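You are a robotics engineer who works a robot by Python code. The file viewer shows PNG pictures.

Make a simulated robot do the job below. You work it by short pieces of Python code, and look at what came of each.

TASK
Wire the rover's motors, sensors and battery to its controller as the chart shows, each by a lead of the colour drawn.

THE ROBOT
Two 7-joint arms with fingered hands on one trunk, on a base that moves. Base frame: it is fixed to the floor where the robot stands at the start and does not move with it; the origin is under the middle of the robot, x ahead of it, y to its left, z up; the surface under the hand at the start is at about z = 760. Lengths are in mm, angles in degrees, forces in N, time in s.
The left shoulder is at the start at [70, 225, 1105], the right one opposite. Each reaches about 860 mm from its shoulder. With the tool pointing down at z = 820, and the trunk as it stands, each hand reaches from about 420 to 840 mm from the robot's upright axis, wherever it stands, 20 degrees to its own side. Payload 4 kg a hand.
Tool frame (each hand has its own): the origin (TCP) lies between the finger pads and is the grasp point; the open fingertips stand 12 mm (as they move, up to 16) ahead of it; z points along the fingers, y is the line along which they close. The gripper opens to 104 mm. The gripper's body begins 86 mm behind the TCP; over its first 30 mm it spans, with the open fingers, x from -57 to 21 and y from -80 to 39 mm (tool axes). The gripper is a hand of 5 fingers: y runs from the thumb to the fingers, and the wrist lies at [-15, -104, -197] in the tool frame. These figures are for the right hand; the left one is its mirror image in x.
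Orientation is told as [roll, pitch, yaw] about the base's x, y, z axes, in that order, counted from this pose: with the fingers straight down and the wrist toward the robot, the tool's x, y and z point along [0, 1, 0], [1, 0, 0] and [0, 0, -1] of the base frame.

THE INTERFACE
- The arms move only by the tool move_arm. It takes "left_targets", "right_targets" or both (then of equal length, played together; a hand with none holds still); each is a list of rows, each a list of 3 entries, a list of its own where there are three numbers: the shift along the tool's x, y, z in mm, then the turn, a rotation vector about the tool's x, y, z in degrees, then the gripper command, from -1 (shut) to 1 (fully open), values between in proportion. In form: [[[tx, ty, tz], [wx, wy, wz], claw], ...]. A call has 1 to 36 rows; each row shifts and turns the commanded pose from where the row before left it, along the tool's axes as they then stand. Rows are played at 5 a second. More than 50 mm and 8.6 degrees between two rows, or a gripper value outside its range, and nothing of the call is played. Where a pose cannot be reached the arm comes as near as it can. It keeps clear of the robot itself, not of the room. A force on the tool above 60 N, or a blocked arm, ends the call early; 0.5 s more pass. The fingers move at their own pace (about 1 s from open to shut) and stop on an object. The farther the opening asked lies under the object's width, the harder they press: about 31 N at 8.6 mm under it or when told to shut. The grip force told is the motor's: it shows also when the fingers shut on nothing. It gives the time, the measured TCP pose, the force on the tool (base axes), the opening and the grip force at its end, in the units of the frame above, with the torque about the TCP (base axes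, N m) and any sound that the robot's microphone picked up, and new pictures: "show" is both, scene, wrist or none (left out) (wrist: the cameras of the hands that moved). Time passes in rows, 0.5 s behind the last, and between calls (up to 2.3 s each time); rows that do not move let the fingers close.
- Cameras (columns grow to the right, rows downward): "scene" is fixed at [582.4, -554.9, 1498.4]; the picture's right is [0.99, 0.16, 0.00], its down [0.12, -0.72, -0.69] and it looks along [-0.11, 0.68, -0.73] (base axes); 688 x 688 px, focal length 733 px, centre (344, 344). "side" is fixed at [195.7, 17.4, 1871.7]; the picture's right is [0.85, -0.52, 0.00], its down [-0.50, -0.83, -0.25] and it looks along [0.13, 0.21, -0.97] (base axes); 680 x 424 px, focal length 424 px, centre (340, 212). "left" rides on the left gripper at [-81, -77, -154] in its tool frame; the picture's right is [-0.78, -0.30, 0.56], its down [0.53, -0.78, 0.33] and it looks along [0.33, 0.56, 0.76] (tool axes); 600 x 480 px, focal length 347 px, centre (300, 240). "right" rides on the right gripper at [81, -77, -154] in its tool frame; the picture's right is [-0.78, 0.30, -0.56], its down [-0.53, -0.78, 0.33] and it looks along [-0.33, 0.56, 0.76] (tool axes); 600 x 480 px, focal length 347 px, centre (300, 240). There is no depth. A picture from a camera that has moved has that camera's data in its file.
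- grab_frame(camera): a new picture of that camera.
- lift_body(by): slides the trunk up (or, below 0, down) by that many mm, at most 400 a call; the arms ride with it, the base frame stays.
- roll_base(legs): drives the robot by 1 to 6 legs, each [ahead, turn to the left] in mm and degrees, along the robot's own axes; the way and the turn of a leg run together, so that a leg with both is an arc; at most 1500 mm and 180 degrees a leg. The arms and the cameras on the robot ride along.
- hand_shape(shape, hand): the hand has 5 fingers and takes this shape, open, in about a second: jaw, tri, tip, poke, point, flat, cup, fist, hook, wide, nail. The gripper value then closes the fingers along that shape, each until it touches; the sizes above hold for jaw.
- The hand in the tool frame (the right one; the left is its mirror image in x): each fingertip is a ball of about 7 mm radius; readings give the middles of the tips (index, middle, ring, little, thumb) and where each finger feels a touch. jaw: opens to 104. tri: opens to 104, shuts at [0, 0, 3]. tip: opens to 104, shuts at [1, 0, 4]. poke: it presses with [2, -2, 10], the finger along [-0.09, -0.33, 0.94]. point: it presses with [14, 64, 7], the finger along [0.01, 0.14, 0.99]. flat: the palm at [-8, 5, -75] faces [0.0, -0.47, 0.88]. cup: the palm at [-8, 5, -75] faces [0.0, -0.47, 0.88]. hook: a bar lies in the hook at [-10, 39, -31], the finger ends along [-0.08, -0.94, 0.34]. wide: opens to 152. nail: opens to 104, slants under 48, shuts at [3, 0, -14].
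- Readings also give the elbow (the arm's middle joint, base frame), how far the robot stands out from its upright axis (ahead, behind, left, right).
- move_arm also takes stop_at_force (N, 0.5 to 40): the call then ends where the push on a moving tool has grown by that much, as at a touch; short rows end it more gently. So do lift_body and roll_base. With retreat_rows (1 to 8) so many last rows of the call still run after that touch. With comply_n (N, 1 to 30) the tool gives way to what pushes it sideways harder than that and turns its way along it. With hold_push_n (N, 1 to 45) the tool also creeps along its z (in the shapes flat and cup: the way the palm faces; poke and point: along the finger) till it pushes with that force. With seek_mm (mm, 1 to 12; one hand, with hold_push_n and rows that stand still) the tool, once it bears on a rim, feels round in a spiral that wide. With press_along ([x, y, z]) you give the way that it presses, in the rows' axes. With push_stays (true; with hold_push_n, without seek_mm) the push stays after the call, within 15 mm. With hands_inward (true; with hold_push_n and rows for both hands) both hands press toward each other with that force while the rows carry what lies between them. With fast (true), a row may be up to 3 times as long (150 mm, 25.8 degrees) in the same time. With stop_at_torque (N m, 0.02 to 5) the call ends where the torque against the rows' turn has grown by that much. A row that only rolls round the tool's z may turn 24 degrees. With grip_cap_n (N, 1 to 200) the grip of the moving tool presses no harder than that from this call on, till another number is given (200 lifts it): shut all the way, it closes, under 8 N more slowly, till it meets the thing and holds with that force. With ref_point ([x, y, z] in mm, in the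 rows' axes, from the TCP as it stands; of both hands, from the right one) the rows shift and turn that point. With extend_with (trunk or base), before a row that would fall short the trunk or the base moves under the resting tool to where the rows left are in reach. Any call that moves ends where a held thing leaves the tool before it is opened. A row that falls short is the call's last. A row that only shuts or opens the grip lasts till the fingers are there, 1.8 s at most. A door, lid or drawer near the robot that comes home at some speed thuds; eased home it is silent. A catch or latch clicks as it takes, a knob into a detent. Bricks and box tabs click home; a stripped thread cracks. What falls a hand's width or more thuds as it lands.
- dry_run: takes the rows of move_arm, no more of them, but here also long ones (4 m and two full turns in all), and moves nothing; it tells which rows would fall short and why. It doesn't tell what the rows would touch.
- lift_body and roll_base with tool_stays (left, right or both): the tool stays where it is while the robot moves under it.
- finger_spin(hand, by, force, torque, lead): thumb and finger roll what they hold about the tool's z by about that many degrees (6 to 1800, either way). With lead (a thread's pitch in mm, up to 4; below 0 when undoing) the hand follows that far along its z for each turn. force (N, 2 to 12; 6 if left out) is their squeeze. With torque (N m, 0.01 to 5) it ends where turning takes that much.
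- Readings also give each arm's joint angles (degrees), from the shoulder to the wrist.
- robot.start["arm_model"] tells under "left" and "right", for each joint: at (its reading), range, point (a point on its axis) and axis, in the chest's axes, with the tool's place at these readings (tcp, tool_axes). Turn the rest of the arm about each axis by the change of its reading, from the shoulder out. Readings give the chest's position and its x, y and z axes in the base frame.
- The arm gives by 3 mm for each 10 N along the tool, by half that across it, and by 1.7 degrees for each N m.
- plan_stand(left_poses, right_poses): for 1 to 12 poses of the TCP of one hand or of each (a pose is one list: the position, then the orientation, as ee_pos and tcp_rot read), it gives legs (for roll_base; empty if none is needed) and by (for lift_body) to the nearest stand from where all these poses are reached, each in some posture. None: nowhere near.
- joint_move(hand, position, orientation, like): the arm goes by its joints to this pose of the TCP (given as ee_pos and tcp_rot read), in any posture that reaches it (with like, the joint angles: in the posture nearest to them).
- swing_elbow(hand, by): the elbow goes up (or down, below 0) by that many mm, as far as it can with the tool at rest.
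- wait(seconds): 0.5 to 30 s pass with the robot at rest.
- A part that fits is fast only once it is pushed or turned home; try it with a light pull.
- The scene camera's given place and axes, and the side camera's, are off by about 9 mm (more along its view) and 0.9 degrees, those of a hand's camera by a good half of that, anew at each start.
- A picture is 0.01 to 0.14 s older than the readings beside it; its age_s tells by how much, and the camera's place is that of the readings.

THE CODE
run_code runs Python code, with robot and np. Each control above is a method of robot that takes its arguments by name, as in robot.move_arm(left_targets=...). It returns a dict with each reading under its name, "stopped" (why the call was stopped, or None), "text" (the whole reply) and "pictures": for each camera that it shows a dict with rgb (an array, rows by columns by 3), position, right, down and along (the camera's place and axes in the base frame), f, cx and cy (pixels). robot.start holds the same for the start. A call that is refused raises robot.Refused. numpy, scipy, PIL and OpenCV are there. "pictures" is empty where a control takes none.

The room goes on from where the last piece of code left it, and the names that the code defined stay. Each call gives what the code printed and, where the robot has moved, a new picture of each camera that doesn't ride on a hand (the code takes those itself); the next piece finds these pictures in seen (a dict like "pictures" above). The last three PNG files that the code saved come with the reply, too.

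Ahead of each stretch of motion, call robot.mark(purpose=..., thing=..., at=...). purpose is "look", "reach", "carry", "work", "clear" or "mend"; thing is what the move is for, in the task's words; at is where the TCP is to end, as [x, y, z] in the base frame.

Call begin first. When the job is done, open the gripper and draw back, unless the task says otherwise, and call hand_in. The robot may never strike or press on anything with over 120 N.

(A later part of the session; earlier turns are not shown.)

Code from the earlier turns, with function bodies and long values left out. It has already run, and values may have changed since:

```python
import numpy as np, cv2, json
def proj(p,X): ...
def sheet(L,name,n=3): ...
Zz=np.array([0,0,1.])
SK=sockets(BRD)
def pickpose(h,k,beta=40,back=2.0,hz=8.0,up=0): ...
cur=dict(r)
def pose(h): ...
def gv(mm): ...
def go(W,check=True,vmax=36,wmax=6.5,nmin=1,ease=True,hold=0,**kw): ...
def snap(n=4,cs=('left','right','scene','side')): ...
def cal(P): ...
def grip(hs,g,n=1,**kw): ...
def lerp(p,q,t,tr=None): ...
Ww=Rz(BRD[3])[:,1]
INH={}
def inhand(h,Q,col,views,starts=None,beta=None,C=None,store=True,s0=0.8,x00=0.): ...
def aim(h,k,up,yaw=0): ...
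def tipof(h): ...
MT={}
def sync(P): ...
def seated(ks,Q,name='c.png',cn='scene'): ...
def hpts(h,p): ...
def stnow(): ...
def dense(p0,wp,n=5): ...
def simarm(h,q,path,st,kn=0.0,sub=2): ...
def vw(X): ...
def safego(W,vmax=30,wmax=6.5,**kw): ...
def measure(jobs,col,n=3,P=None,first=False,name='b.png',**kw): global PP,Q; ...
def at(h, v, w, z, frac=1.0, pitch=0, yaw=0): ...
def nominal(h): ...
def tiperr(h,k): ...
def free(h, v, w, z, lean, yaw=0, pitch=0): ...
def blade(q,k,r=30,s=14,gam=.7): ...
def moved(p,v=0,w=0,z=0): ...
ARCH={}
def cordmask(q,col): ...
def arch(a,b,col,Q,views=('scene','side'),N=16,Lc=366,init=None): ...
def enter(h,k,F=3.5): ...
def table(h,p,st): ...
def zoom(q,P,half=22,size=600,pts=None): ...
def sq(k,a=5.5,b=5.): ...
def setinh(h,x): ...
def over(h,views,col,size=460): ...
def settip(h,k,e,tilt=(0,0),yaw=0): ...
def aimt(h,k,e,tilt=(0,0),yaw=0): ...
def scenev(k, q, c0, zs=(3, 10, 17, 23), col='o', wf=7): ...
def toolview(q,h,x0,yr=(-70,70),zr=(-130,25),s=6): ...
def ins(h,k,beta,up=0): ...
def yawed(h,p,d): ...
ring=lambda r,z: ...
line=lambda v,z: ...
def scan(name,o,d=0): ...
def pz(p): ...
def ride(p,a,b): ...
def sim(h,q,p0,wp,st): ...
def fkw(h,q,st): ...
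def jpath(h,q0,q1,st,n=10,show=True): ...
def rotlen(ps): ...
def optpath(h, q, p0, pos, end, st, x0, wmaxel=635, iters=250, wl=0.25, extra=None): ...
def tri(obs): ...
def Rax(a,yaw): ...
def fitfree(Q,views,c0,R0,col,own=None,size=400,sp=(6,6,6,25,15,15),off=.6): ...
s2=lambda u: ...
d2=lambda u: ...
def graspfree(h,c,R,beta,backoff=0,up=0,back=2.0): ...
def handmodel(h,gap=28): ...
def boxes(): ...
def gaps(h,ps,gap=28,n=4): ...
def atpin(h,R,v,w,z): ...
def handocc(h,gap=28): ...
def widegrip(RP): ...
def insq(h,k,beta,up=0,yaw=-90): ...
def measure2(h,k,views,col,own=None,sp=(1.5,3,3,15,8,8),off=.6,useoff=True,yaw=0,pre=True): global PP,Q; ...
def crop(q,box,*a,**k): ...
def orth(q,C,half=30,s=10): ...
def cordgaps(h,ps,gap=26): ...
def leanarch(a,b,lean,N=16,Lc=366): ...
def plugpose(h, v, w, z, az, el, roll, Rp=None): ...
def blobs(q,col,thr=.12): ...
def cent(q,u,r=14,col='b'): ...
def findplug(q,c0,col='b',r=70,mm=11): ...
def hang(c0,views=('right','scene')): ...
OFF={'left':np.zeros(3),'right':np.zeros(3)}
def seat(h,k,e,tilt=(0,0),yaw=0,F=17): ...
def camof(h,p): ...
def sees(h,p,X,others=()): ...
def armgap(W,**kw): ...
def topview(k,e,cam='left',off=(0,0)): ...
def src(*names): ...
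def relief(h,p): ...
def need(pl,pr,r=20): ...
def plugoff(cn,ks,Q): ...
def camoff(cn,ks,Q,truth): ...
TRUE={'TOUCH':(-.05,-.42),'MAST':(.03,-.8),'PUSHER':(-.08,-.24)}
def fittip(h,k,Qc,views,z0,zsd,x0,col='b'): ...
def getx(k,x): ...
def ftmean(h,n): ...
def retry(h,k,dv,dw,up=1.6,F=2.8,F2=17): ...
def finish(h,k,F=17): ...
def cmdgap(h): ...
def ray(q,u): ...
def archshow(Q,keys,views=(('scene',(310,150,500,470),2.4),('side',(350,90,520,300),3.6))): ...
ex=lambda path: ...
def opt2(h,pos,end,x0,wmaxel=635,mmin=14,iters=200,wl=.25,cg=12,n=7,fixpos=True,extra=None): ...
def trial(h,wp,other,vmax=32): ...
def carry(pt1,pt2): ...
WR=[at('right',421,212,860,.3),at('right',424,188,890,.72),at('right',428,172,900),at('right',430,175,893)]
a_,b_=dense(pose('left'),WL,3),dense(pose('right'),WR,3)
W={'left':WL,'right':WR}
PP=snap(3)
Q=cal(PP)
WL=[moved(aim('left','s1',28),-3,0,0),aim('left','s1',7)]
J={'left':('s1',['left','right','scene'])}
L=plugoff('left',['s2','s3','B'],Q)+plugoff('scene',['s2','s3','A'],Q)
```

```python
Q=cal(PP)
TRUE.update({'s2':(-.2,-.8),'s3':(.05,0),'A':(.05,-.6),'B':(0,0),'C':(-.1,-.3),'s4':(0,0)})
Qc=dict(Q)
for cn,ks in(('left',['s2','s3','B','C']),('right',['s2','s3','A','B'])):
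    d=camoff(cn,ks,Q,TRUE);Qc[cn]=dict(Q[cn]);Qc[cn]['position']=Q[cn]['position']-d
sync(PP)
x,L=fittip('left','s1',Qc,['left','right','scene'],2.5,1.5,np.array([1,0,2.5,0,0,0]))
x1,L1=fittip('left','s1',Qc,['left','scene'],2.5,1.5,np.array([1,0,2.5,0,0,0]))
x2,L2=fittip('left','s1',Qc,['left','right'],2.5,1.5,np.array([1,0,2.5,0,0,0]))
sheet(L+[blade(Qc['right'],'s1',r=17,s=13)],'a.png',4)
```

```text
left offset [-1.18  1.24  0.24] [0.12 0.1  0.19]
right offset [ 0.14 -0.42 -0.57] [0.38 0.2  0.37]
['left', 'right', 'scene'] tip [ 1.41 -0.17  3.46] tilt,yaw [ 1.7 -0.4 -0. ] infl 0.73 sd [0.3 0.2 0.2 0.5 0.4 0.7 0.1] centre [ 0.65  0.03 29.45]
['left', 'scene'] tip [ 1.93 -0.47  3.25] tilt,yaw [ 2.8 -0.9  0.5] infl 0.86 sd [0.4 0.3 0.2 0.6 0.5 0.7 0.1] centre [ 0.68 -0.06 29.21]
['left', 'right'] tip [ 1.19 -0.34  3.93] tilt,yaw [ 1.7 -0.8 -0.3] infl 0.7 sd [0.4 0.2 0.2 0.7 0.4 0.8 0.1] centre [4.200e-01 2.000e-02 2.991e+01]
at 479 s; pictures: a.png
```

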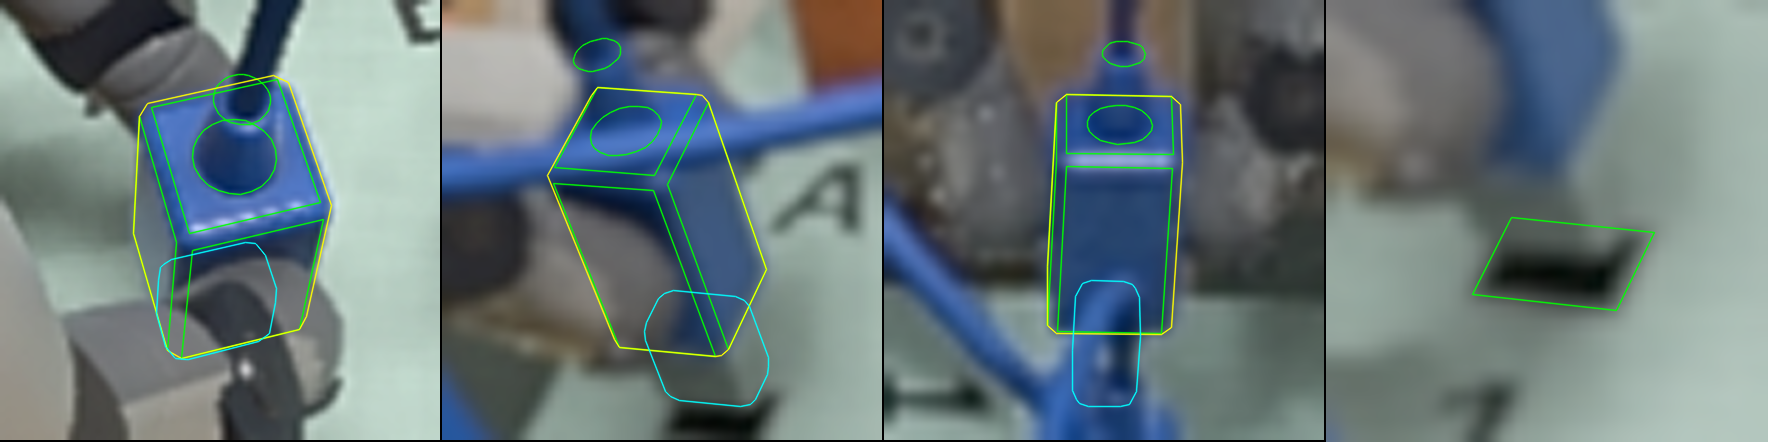

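```python
def seat(h,k,e,tilt=(0,0),yaw=0,F=17):
    robot.mark(purpose='work',thing='lead plug into socket '+(k[1:] if k[0]=='s' else k),at=(pose(h)[0]-Zz*14).tolist())
    sync(snap(1,(h,)));settip(h,k,e,tilt,yaw);z0=pose(h)[0][2];enter(h,k,3.0);sync(snap(1,(h,)));dep=z0-pose(h)[0][2]-e[2];print('entered',round(dep,1))
    if dep<2.2: print('ON THE RIM');return False
    return finish(h,k,F)
ok=seat('left','s1',(1.25,-0.2,3.4),tilt=(1.7,-0.5));print(ok)
```

```text
t 480.7 stopped stopped in row 6 (left hand): the force on the tool changed by as much as was asked; the commanded pose now lies on the row's line, as far along as the tool got {"left joints allow a turn about the tool's z of": [40.0, -50.0], 'robot x, y, heading': [-10.3, 309.9, -5.6], 'chest position': [-9.0, 310.4, 1231.8], 'stopped in row 6 (left hand)': "the force on the tool changed by as much as was asked; the commanded pose now lies on the row's line, as far along as the tool got"}
  left [559.4, 336.7, 838.7] [-38.6, -1.5, 7.2] F [0.6, 0.3, 1.3] gap 10.4 10.6 q [10, 13, -19, 101, 21, -53, 46] el [161, 588, 915] {'left_touch': [[0.4, 5.9, 3.7], None, None, None, [0.3, -9.8, 2.9]]}
  right [412.3, 212.4, 895.1] [45.1, 0.0, 5.2] F [0.1, 0.7, 0.5] gap 11.5 13.2 q [6, 37, -29, 120, 50, -49, 42] el [66, -116, 964] {'right_touch': [[2.6, 7.2, 3.6], None, None, None, [1.0, -9.2, 2.8]]}
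entered 3.2
left home: heard snap F [-0.9, 0.7, 16.4] grip 24.0 sank 10.5 z 826.6 None rot [-39.2, -2.3, 7.2]
left pull: force [0.3, 0.4, -7.7] [0.41, -0.92, 0.49] rose 3.8 None None
True
at 484 s; pictures: scene, side
```

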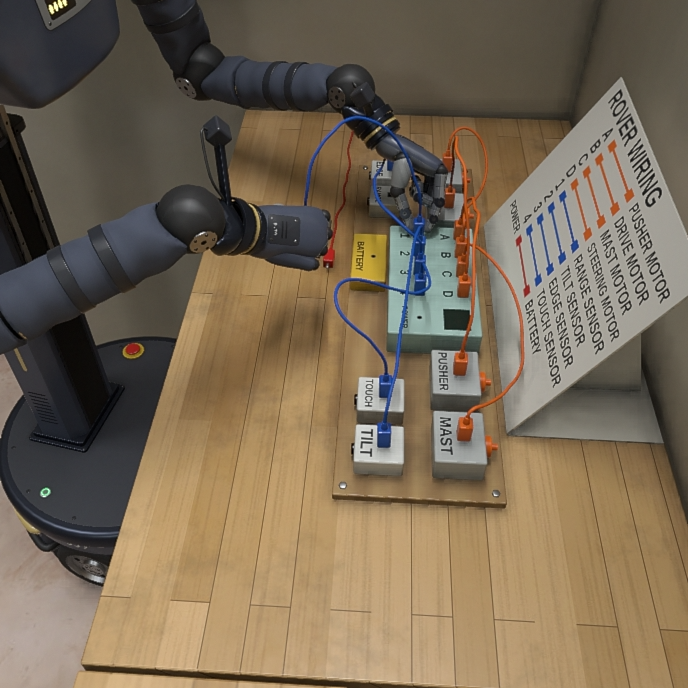

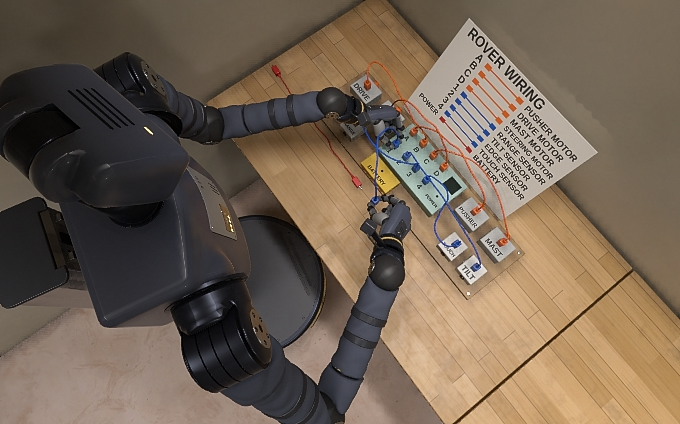

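```python
pl0=pose('left')
WL=[moved(pl0,-2,14,16),moved(pl0,-16,26,58),moved(pl0,-28,50,112)]
a_=dense(pl0,WL,4);print(gaps('left',a_[1:],26),cordgaps('left',a_[3:]))
robot.mark(purpose='clear',thing='blue lead plug in socket 1',at=WL[-1][0].tolist())
grip(['left'],gv(26))
r=go({'left':WL},vmax=14,stop_at_force=2.5);print(r.get('heard'))
Q=cal(snap(3));seated(['s1','A','STEERING','EDGE'],Q)
arch('s3','EDGE','b',Q,views=('scene','side','right'),init=ARCH[('s3','EDGE')])
sheet(archshow(Q,[('s3','EDGE')],(('scene',(270,60,500,330),2.6),('side',(300,60,480,240),3.9))),'a.png',2)
```

```text
[('plug s1', 5), ('relief s1', 10), ('ctl', 17), ('plug A', 19)] {'C-MAST': 100, 's4-TOUCH': 135, 'B-DRIVE': 63, 'A-PUSHER': 31, 'D-STEERING': 6, 's3-EDGE': 4, 's2-TILT': 53}
t 486.1 stopped None {"left joints allow a turn about the tool's z of": [40.0, -50.0], 'robot x, y, heading': [-10.3, 309.9, -5.6], 'chest position': [-9.2, 309.9, 1231.4]}
  left [559.6, 335.1, 830.7] [-38.5, -1.6, 7.0] F [0.0, 0.8, -0.7] gap 26.9 0.1 q [9, 13, -19, 100, 21, -52, 46] el [161, 591, 914] {'left_mean force': [-0.06, 0.22, -1.74]}
  right [411.4, 211.1, 893.5] [45.1, 0.0, 5.2] F [-0.7, 0.4, -0.1] gap 11.5 13.3 q [6, 37, -29, 120, 50, -49, 42] el [64, -115, 964] {'right_mean force': [0.02, -0.12, 0.14], 'right_touch': [[2.0, 7.3, 3.9], None, None, None, [1.0, -9.1, 3.1]]}
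t 491.7 stopped None {"left joints allow a turn about the tool's z of": [220.0, -60.0], 'robot x, y, heading': [-10.3, 309.9, -5.6], 'chest position': [-9.1, 309.9, 1231.4]}
  left [527.9, 380.8, 944.6] [-38.6, -1.5, 7.7] F [0.3, -0.4, 0.0] gap 26.1 0.0 q [10, 20, -12, 121, 27, -71, 51] el [166, 627, 927] {}
  right [411.5, 211.1, 893.5] [45.1, 0.0, 5.2] F [0.5, -0.2, -0.2] gap 11.5 12.9 q [6, 37, -29, 120, 50, -49, 42] el [64, -115, 964] {'right_touch': [[1.3, 7.0, 4.3], None, None, None, [0.8, -8.8, 2.7]]}
None
s1 gap under body 0.0, v -0.3
A gap under body -0.7, v 0.2
STEERING gap under body 0.4, v -0.2
EDGE gap under body 0.0, v 0.0
s3 EDGE cost 116 [[588, 194, 850], [567, 205, 887], [539, 235, 904], [524, 278, 911], [525, 323, 911], [535, 368, 907], [535, 415, 903], [539, 451, 876], [545, 473, 838]]
at 492 s; pictures: scene, side, c.png, a.png
```

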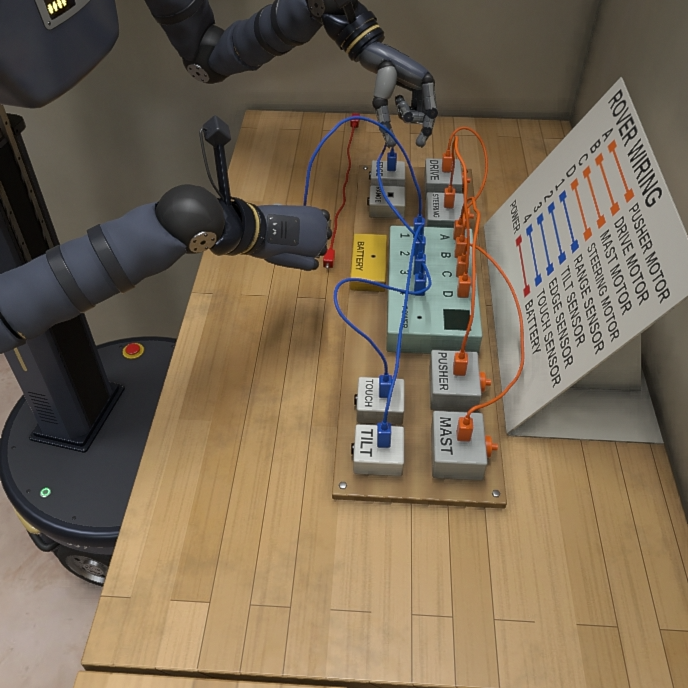

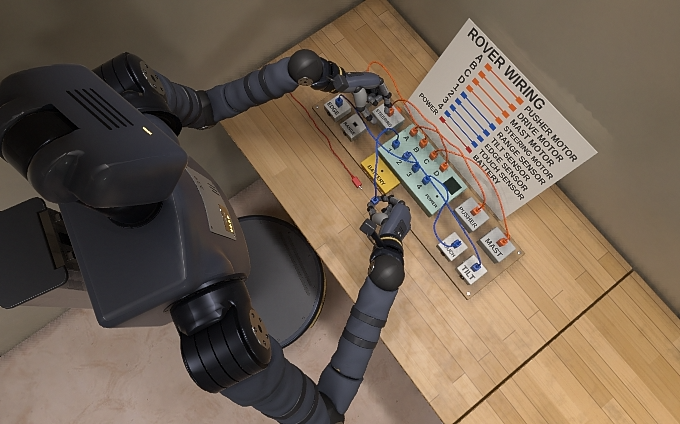

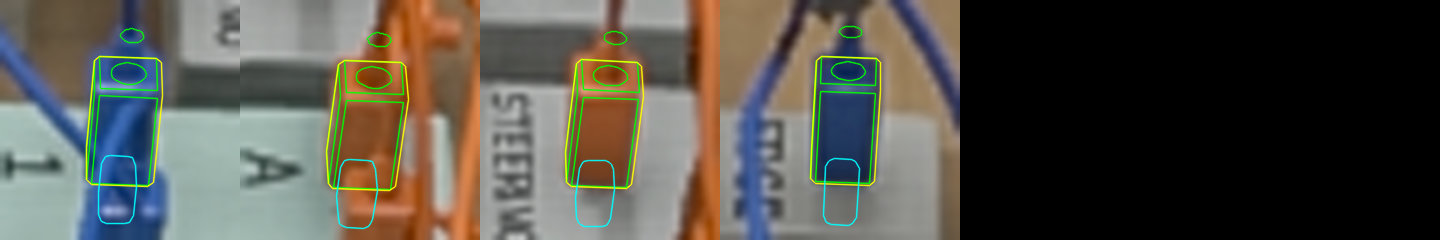

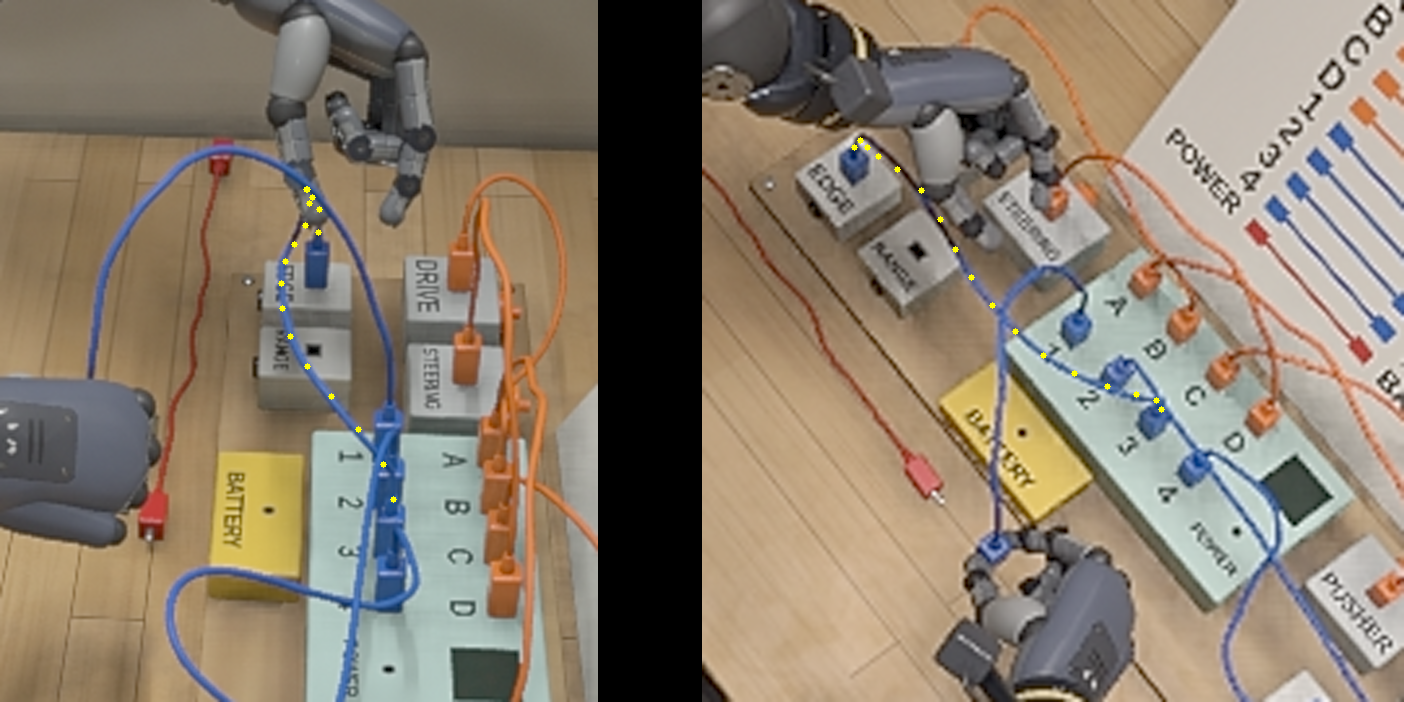

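```python
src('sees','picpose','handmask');print(MT if not callable(MT) else '')
for pos in[(480,520,890),(470,560,880),(490,560,900)]:
    for ln in(10,25,40):
        for yw in(-20,0,20):
            for pt in(0,25,45):
                p=free('left',*pos,ln,yw,pt);wp=[lerp(pose('left'),p,.5),p];wp[0]=(wp[0][0]+Zz*25,wp[0][1])
                o=simarm('left',cur['left_joint angles'],dense(pose('left'),wp,5),stnow(),sub=1);ew=max(e[1]@Ww for e in o);hp=hpts('left',p)
                if ew<665 and hp['wr']@Ww<665: print(pos,ln,yw,pt,round(ew),round(min(e[2] for e in o)),vw(hp['cam']),sees('left',p,SK['RANGE']))
```

```text
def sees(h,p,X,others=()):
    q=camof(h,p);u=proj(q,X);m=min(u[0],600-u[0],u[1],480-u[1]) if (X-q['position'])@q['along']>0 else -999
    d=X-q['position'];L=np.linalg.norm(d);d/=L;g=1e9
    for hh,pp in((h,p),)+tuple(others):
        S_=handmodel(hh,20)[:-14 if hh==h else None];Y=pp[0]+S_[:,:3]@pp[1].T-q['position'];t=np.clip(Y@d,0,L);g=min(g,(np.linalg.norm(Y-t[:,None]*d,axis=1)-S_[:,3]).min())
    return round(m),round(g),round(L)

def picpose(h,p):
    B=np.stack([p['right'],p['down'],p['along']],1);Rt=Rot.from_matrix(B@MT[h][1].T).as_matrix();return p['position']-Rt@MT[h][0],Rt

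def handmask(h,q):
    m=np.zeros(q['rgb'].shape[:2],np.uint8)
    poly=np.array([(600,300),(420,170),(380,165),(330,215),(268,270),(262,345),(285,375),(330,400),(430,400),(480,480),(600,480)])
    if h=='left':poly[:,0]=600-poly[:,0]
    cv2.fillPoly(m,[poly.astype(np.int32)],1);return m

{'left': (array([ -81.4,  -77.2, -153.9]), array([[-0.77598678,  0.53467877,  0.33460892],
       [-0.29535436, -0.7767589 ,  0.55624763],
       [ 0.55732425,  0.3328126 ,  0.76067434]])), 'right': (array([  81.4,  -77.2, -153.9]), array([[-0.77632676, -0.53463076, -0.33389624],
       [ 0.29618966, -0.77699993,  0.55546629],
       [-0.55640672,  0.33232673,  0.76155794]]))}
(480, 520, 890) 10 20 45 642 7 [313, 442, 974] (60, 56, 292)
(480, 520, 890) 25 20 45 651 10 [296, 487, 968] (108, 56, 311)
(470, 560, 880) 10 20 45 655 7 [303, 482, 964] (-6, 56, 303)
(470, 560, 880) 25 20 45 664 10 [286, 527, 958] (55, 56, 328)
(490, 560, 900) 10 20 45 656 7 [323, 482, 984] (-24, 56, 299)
at 492 s; pictures: none, as the robot has not moved
```

```python
hRL=pickpose('left','RL',40,hz=7.2,up=22);table('left',hRL,stnow())
rp=aim('right','RANGE',4)
def exv(path):
    m,g,Ld=sees('left',path[13],SK['RANGE'],(('right',rp),));return max(0,45-m)*.5+max(0,8-g)*3+max(0,Ld-320)*.3
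wl_,xl=opt2('left',[(530,430,965),(480,525,885),(485,630,850)],[hRL],np.array([30,15,30,20,20,45,-55,12,20.]),wmaxel=645,mmin=11,iters=330,extra=exv)
print(sees('left',wl_[1],SK['RANGE'],(('right',rp),)),{k:vw(v) for k,v in hpts('left',wl_[1]).items()})
```

```text
left -30.0 [-5, -27, 39, 115, -29, -35, -50] m -4 el [95, 381, 932] r 104
   left -15.0 [-12, -17, 27, 115, -35, -42, -33] m 6 el [66, 441, 916] r 139
   left 0.0 [-17, -6, 18, 115, -38, -50, -18] m 17 el [50, 506, 911] r 199
   left 15.0 [-20, 6, 9, 115, -38, -58, -5] m 29 el [48, 573, 916] r 266
   left 30.0 [-21, 19, 1, 115, -36, -66, 6] m 29 el [60, 638, 932] r 331
   left 45.0 [-20, 31, -8, 115, -33, -73, 18] m 29 el [85, 696, 957] r 392
   left 60.0 [-16, 43, -19, 115, -28, -80, 29] m 29 el [122, 742, 990] r 445
   left 75.0 [-8, 54, -34, 115, -22, -85, 41] m 29 el [168, 775, 1027] r 488
   left 90.0 [8, 63, -56, 115, -15, -89, 54] m 26 el [219, 791, 1068] r 521
left cost 33 [ 29.  10.  40.  16.   9.  39. -28.  -2.  22.] rot 132 elbow w max 644 margin 11 [-21.  19.   0. 115. -36. -66.   7.] [61, 642, 934]
(88, 13, 307) {'cam': [306, 478, 978], 'wr': [273, 578, 959], 'pin': [480, 526, 885], 'lit': [466, 580, 910], 'heel': [402, 598, 946], 'kn': [456, 553, 963]}
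at 492 s; pictures: none, as the robot has not moved
```

```python
OFF['right']=np.zeros(3)
PP=snap(2,('right',));sync(PP);Q=cal(PP);inhand('right',Q,'b',['right'],[INH['right'][2]],beta=45)
WR=[at('right',435,270,880),at('right',468,380,850)];WR2=[moved(aim('right','RANGE',12),-22,0,0),aim('right','RANGE',7)]
b_=dense(pose('right'),WR+WR2,4);print(gaps('right',b_,13),[cordgaps('right',[p],13)['s3-EDGE'] for p in b_])
W={'left':[w+(gv(24),) for w in wl_[:2]],'right':WR};print(armgap(W,vmax=26))
robot.mark(purpose='carry',thing='blue lead plug to RANGE sensor',at=WR2[-1][0].tolist())
safego(W,vmax=26);print(vw(np.array(cur['left_elbow'])))
Q=cal(snap(2))
sheet([crop(Q['scene'],(250,40,510,320),2.3),crop(Q['side'],(280,50,480,250),3),crop(Q['left'],(0,0,600,480),1.1),crop(Q['right'],(0,0,600,480),1.1)],'a.png',2)
```

```text
right ['right'] cost 0.297 [-0.4, -0.3, -1.9, -0.7, 1.6, 1.8, 0.9] sd [0.6, 0.3, 0.2, 1.3, 0.6, 1.1, 0.2] tip [412.2, 216.9, 866.1]
[('relief s1', 17), ('plug s1', 22), ('RANGE', 25), ('ctl', 29)] [85, 72, 60, 51, 37, 28, 20, 13, 0, -6, -8, -10, -10, -12, -9, -13]
[171, 173, 174, 173, 172, 163, 155, 147, 139, 133, 130, 130, 131]
13 rows; cam-cam 179 wr-wr 359 cam-other 243 pin-pin [210, 212, 213, 212, 210, 208, 205, 198, 188, 176, 163, 155, 151] 151
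   left cam zmin 978 wall gap hand 105 elbow 24 margin 10 q end [-39, 15, 10, 129, -5, -14, 43] el [-32, 640, 972]
   right cam zmin 1030 wall gap hand 380 elbow 622 margin 23 q end [12, 4, -46, 103, 17, -55, 53] el [125, 51, 911]
t 494.7 stopped None {"left joints allow a turn about the tool's z of": [180.0, -30.0], "right joints allow a turn about the tool's z of": [30.0, -40.0], 'robot x, y, heading': [-10.3, 309.9, -5.6], 'chest position': [-9.2, 310.1, 1231.2]}
  left [426.4, 569.9, 887.6] [-23.2, -38.6, 16.4] F [0.1, 0.1, -0.5] gap 24.3 0.0 q [-39, 16, 10, 129, -4, -14, 41] el [-91, 636, 972] {}
  right [432.6, 421.3, 849.7] [43.2, 1.6, 4.7] F [-0.1, 0.3, 0.7] gap 11.5 13.1 q [14, 5, -48, 102, 17, -54, 56] el [128, 55, 911] {'right_touch': [[2.2, 7.4, 4.4], None, None, None, [1.6, -9.2, 3.4]]}
[-31, 642, 972]
at 495 s; pictures: scene, side, a.png
```

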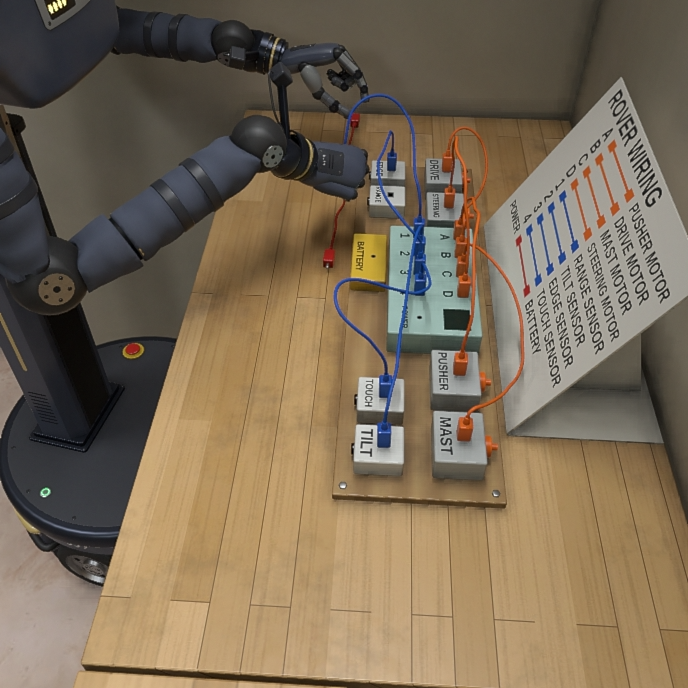

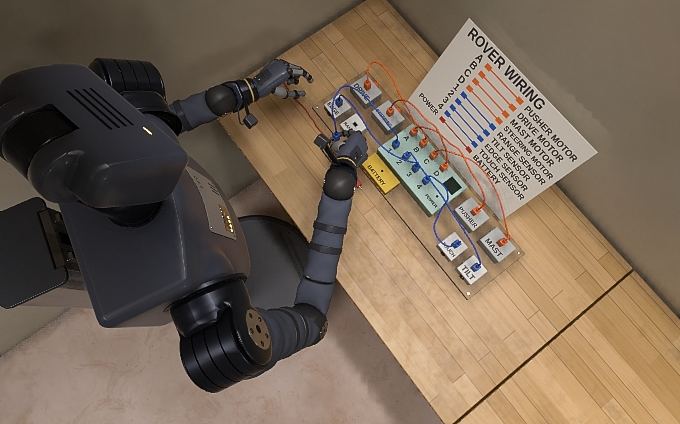

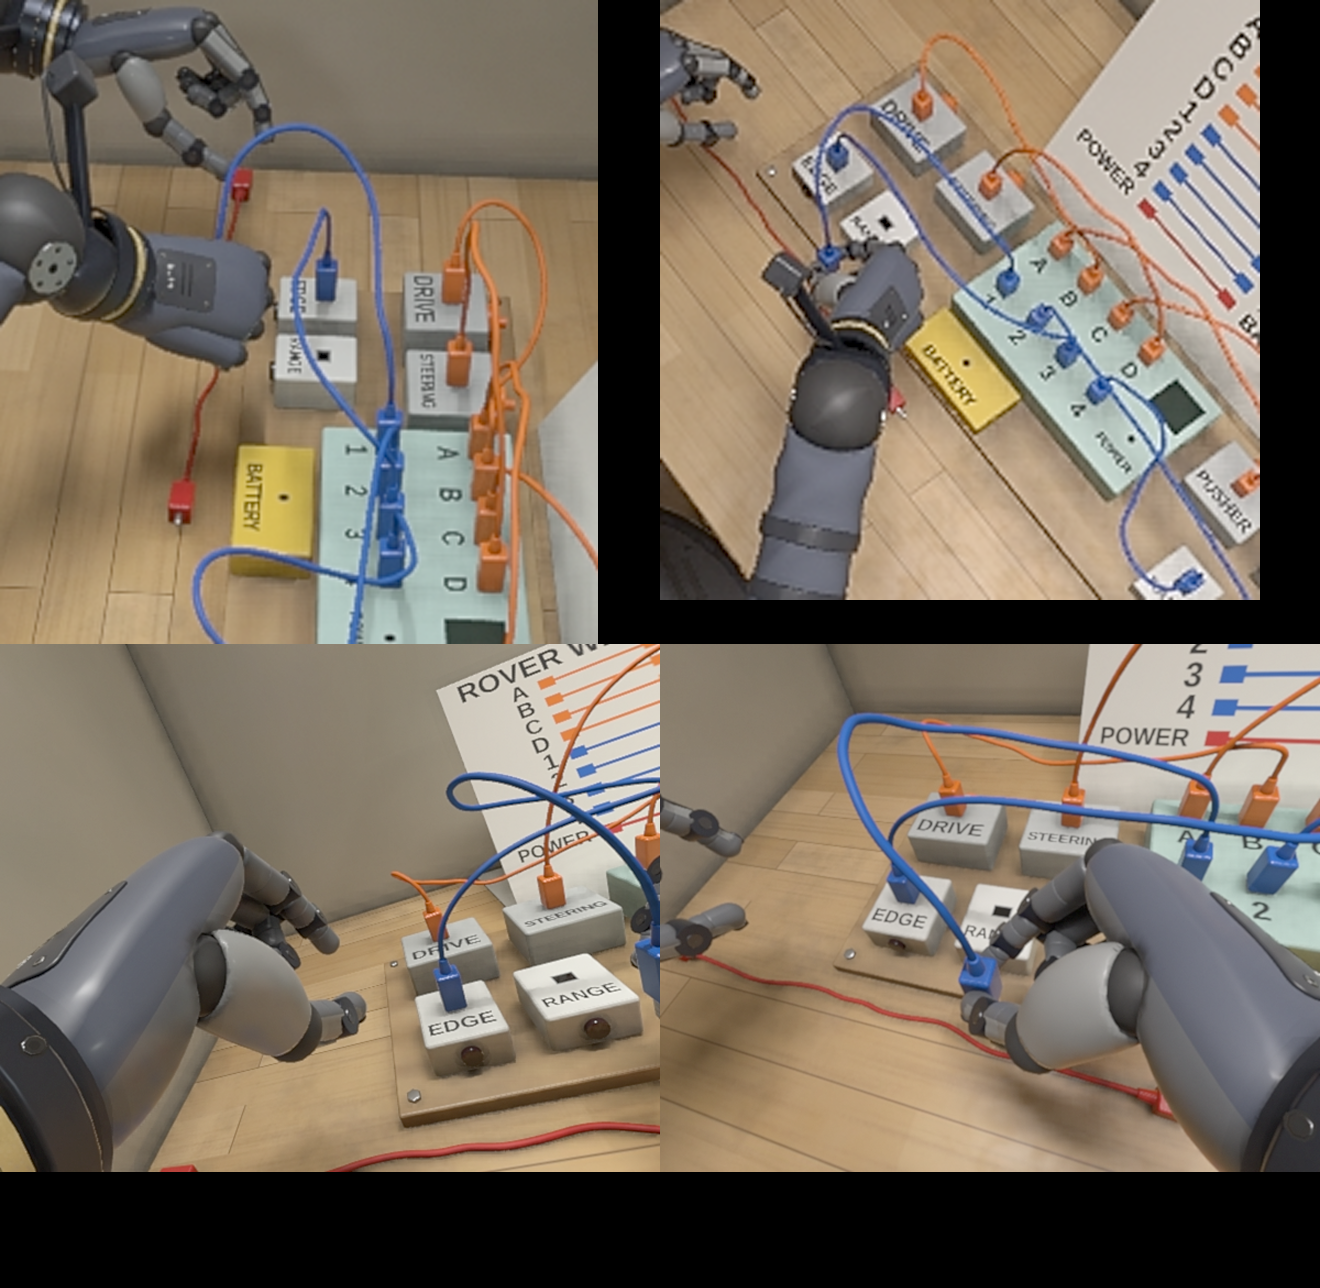

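```python
PP=snap(2,('right','left'));sync(PP);Q=cal(PP);inhand('right',Q,'b',['right'],[INH['right'][2]],beta=45)
u=proj(Q['left'],SK['RANGE']);HOLE0=blade(Q['left'],'RANGE',r=24,s=13)
WR2=[moved(aim('right','RANGE',11),-24,0,0),aim('right','RANGE',7)]
r=go({'right':WR2},vmax=12,stop_at_force=3,hold=3)
J={'right':('RANGE',['right','left'])}
measure(J,'b')
sheet([HOLE0,blade(Q['left'],'RANGE',r=24,s=13),crop(Q['left'],(0,0,600,480),1.04),crop(Q['right'],(0,0,600,480),1.04)],'a.png',2)
```

```text
right ['right'] cost 0.229 [-0.3, -0.2, -2.1, -1.9, 1.7, 0.9, 0.7] sd [0.6, 0.3, 0.2, 1.3, 0.8, 1.2, 0.2] tip [429.8, 425.4, 823.2]
t 498.8 stopped None {"right joints allow a turn about the tool's z of": [10.0, -30.0], 'robot x, y, heading': [-10.3, 309.9, -5.6], 'chest position': [-9.2, 310.1, 1231.3]}
  left [426.6, 569.5, 887.8] [-23.3, -38.6, 16.4] F [-0.6, 0.1, -0.8] gap 24.3 0.0 q [-39, 16, 10, 129, -4, -14, 41] el [-92, 638, 972] {'left_mean force': [-0.09, 0.13, 0.13]}
  right [505.8, 443.0, 835.2] [43.5, 0.8, 3.3] F [0.7, 0.7, -0.6] gap 11.8 12.7 q [23, -1, -48, 84, 20, -46, 54] el [182, 85, 935] {'right_mean force': [0.06, 0.13, -0.02], 'right_touch': [[3.3, 6.1, 4.5], None, None, None, [0.0, -8.8, 2.7]]}
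left RANGE label offset v,w -0.00 1.00 score 0.78 px 22861
right RANGE label offset v,w 0.33 -0.00 score 0.98 px 2408
right ['right', 'left'] cost 0.480 [-0.1, -1.0, -1.3, -7.9, 0.6, 3.9, 0.1, -0.7, -0.4] sd [0.4, 0.2, 0.1, 0.8, 0.4, 0.5, 0.2] tip [505.2, 446.6, 806.2]
right RANGE tip v,w,z [-0.22 -0.82  6.47] tilt v,w [ 2.9 -0.9] yaw 5.9
at 499 s; pictures: scene, side, c.png, b.png, a.png
```

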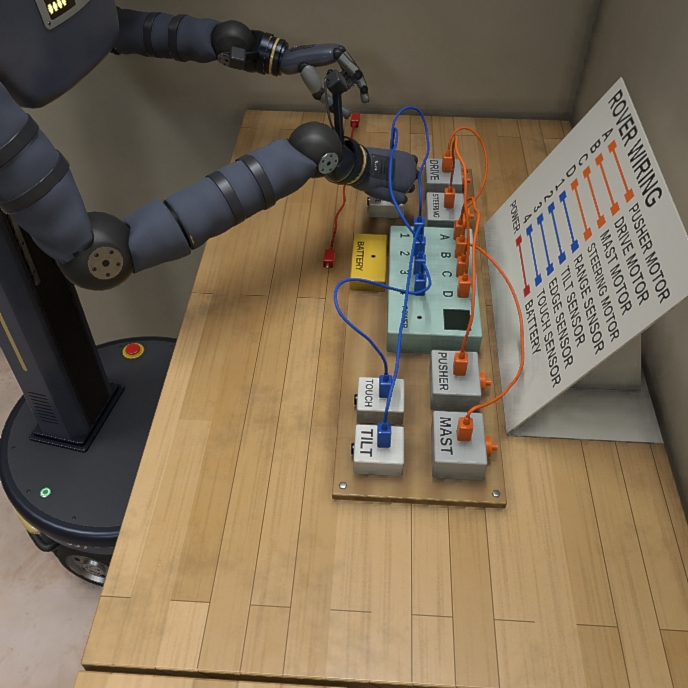

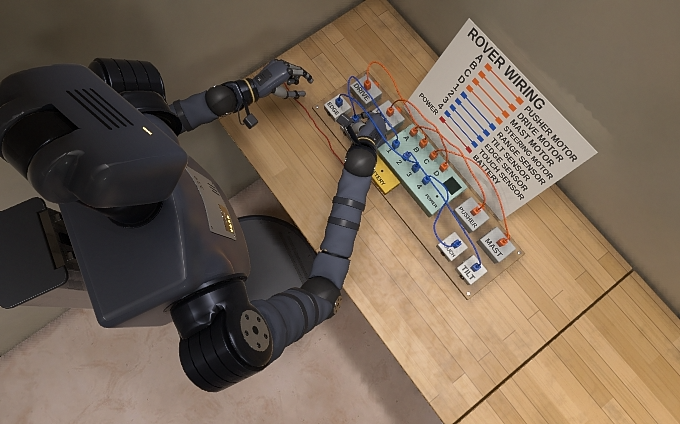

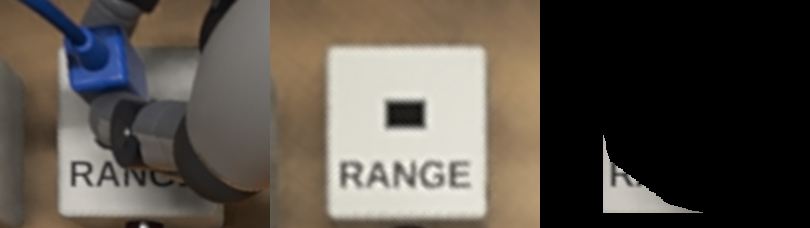

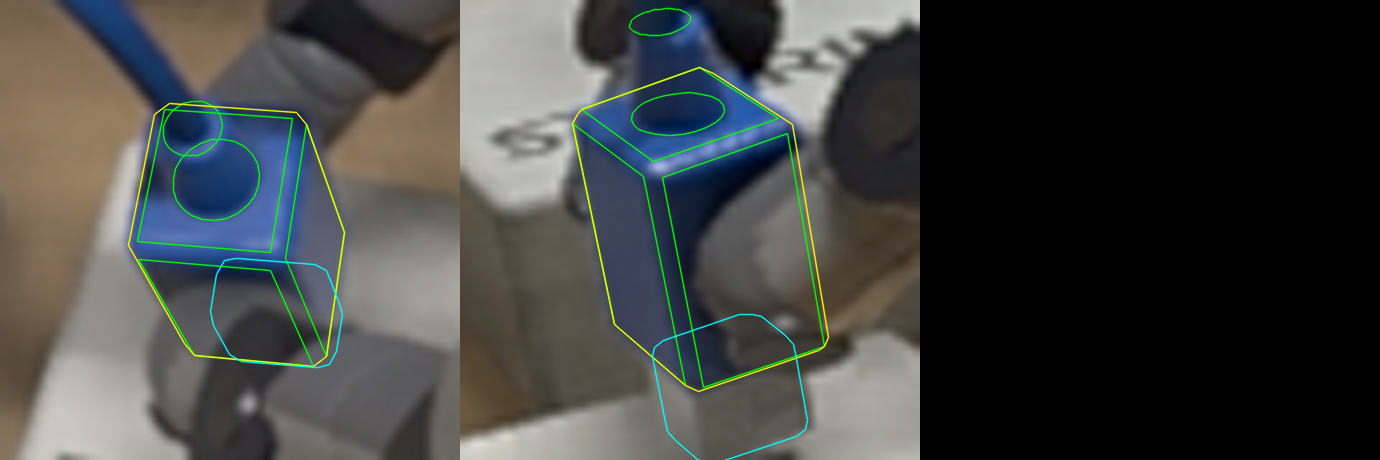

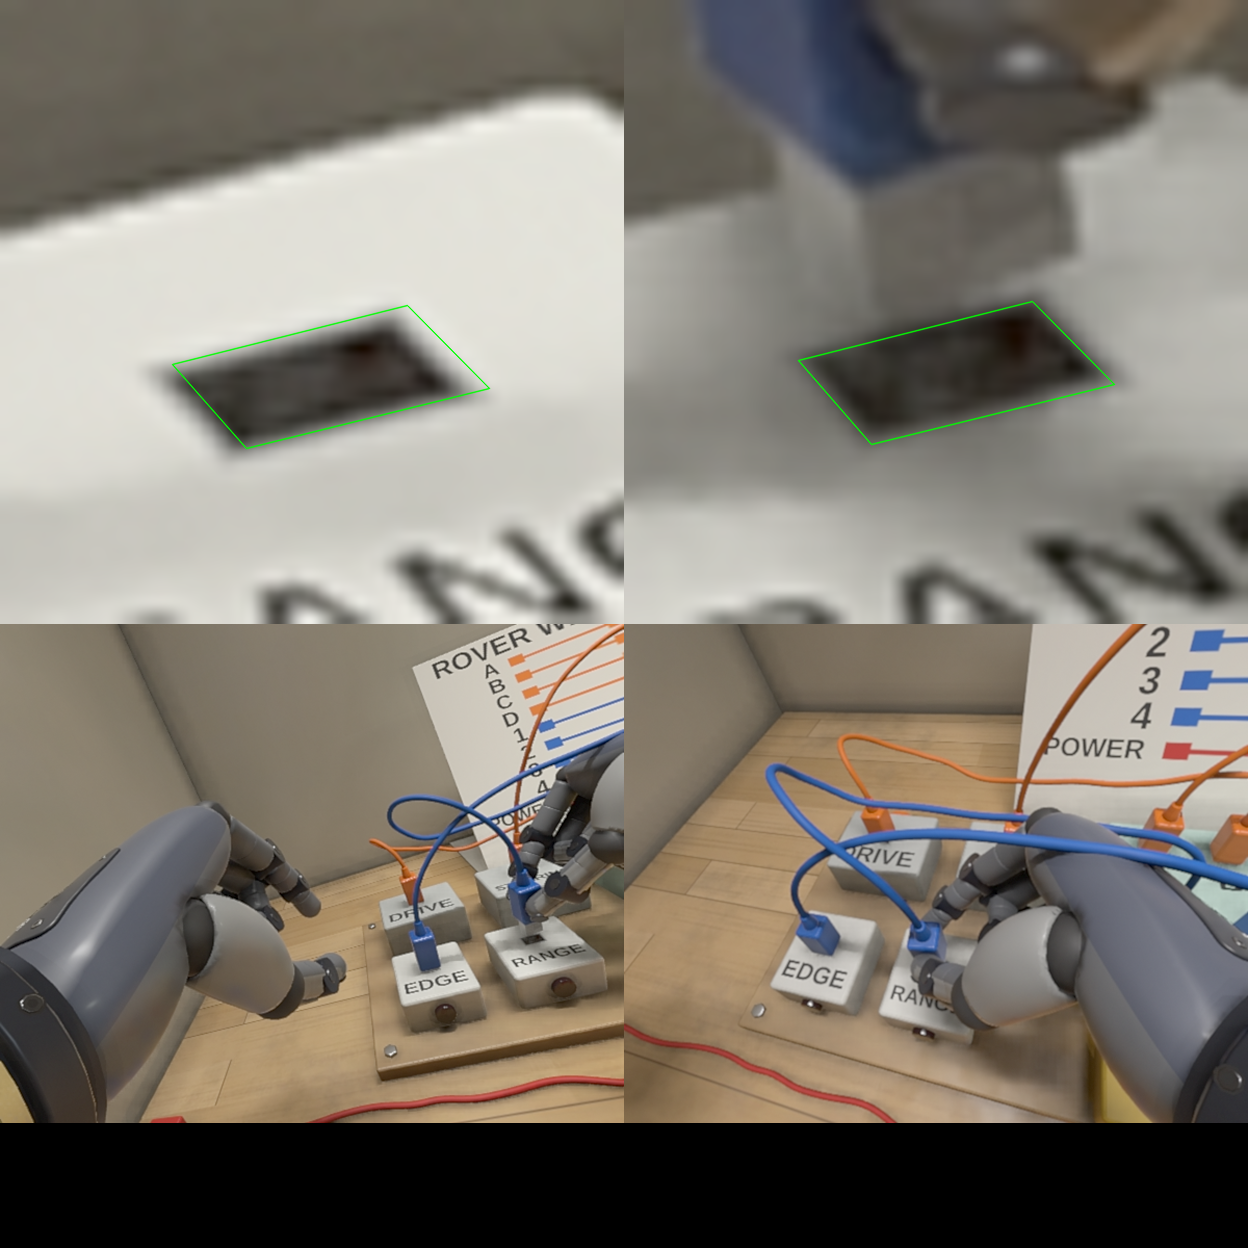

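```python
r=go({'right':[aimt('right','RANGE',(0,0,2.6))]},vmax=4,wmax=3,stop_at_force=3,hold=2)
measure(J,'b',n=4)
def bladeov(q,k,h,r=24,s=13):
    im=blade(q,k,r=r,s=s).copy();u=proj(q,SK[k]+Zz*4);o=np.array([int(u[0])-r,int(u[1])-r]);t,R=tipof(h)
    C=[t+R[:,1]*a*4.0+R[:,2]*b*5.9 for a,b in((1,1),(1,-1),(-1,-1),(-1,1))]
    cv2.polylines(im,[np.round((proj(q,np.array(C))-o)*s).astype(np.int32)],True,(0,255,255),1,cv2.LINE_AA)
    for c_ in C: cv2.polylines(im,[np.round((proj(q,np.array([c_,c_-R[:,0]*12]))-o)*s).astype(np.int32)],False,(0,255,255),1,cv2.LINE_AA)
    return im
sheet([bladeov(Q['left'],'RANGE','right'),blade(Q['left'],'RANGE',r=24,s=13)],'a.png',2)
```

```text
t 500.1 stopped None {"right joints allow a turn about the tool's z of": [10.0, -40.0], 'robot x, y, heading': [-10.3, 309.9, -5.6], 'chest position': [-9.1, 310.0, 1231.6]}
  left [426.7, 569.4, 887.9] [-23.3, -38.6, 16.4] F [0.0, -0.9, 0.1] gap 24.3 0.0 q [-39, 16, 10, 129, -4, -14, 41] el [-90, 636, 972] {'left_mean force': [0.26, -0.39, 0.27]}
  right [506.9, 442.1, 831.3] [44.1, 3.9, -2.3] F [0.0, 0.0, 0.3] gap 11.7 13.2 q [23, -2, -48, 84, 15, -48, 63] el [180, 90, 935] {'right_mean force': [0.13, -0.01, 0.0], 'right_touch': [[2.2, 6.9, 3.8], None, None, None, [-0.9, -9.0, 2.1]]}
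left RANGE label offset v,w -0.00 1.00 score 0.65 px 22445
no sockets seen
right RANGE label offset v,w 0.33 -0.33 score 0.98 px 2052
right ['right', 'left'] cost 0.547 [-0.5, -1.2, -2.0, -8.0, 0.5, 4.0, 0.1, -1.4, -0.6] sd [0.4, 0.2, 0.1, 0.7, 0.4, 0.6, 0.2] tip [505.1, 447.2, 801.4]
right RANGE tip v,w,z [-0.24 -0.27  1.67] tilt v,w [ 0. -0.] yaw 0.4
at 500 s; pictures: scene, side, c.png, b.png, a.png
```

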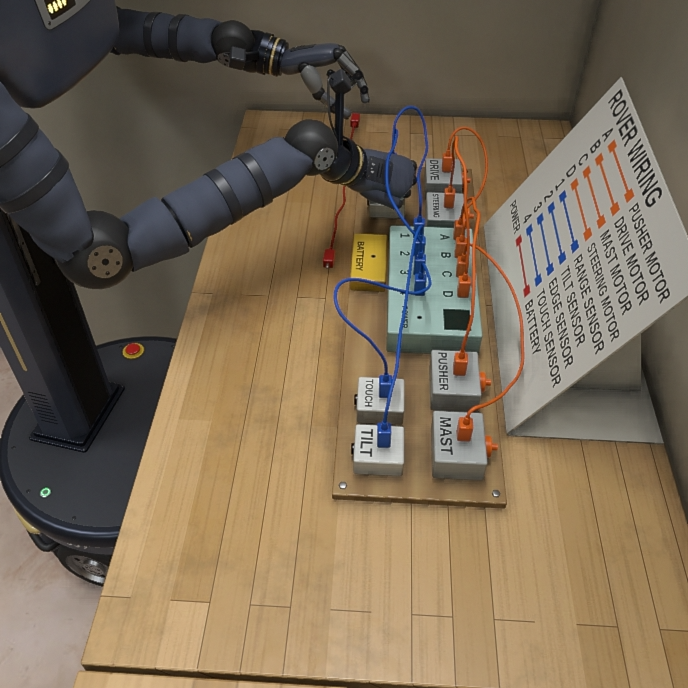

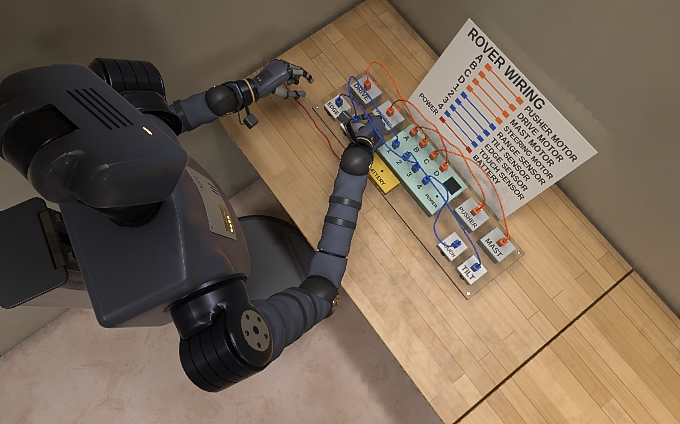

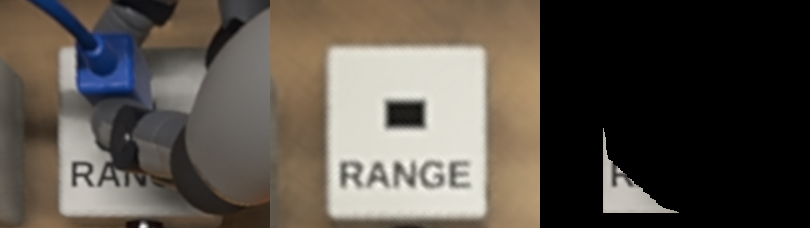

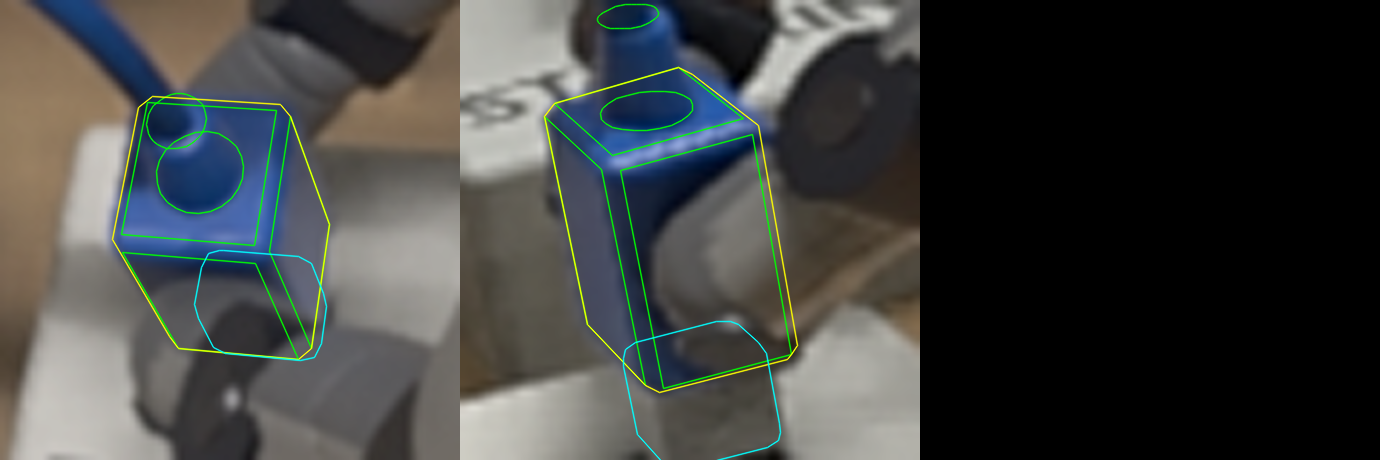

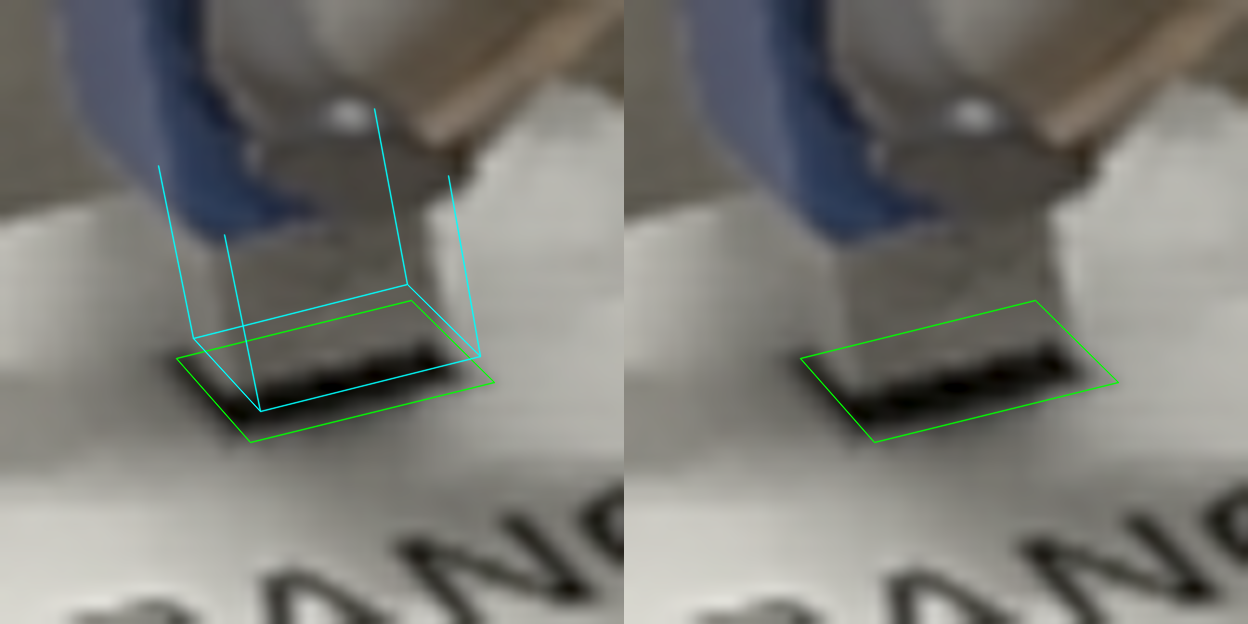

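```python
ok=seat('right','RANGE',(-0.15,-0.05,2.4));print(ok)
Q=cal(snap(2))
sheet([crop(Q['scene'],(280,70,500,290),2.8),crop(Q['side'],(300,60,440,200),4.4),crop(Q['left'],(0,0,600,480),1.04),crop(Q['right'],(0,0,600,480),1.04)],'a.png',2)
```

```text
t 502.0 stopped stopped in row 6 (right hand): the force on the tool changed by as much as was asked; the commanded pose now lies on the row's line, as far along as the tool got {"right joints allow a turn about the tool's z of": [10.0, -40.0], 'robot x, y, heading': [-10.3, 309.9, -5.6], 'chest position': [-9.5, 310.1, 1231.6], 'stopped in row 6 (right hand)': "the force on the tool changed by as much as was asked; the commanded pose now lies on the row's line, as far along as the tool got"}
  left [426.3, 569.5, 887.9] [-23.3, -38.6, 16.4] F [0.8, 0.2, -0.2] gap 24.3 0.1 q [-39, 16, 10, 129, -4, -14, 41] el [-90, 636, 972] {}
  right [506.4, 441.8, 824.2] [44.2, 4.0, -2.1] F [-0.6, 0.0, 0.7] gap 12.1 13.1 q [22, -1, -48, 83, 15, -47, 63] el [178, 90, 933] {'right_touch': [[3.0, 6.0, 4.1], None, None, None, [0.8, -9.5, 3.4]]}
entered 1.7
ON THE RIM
False
at 502 s; pictures: scene, side, a.png
```

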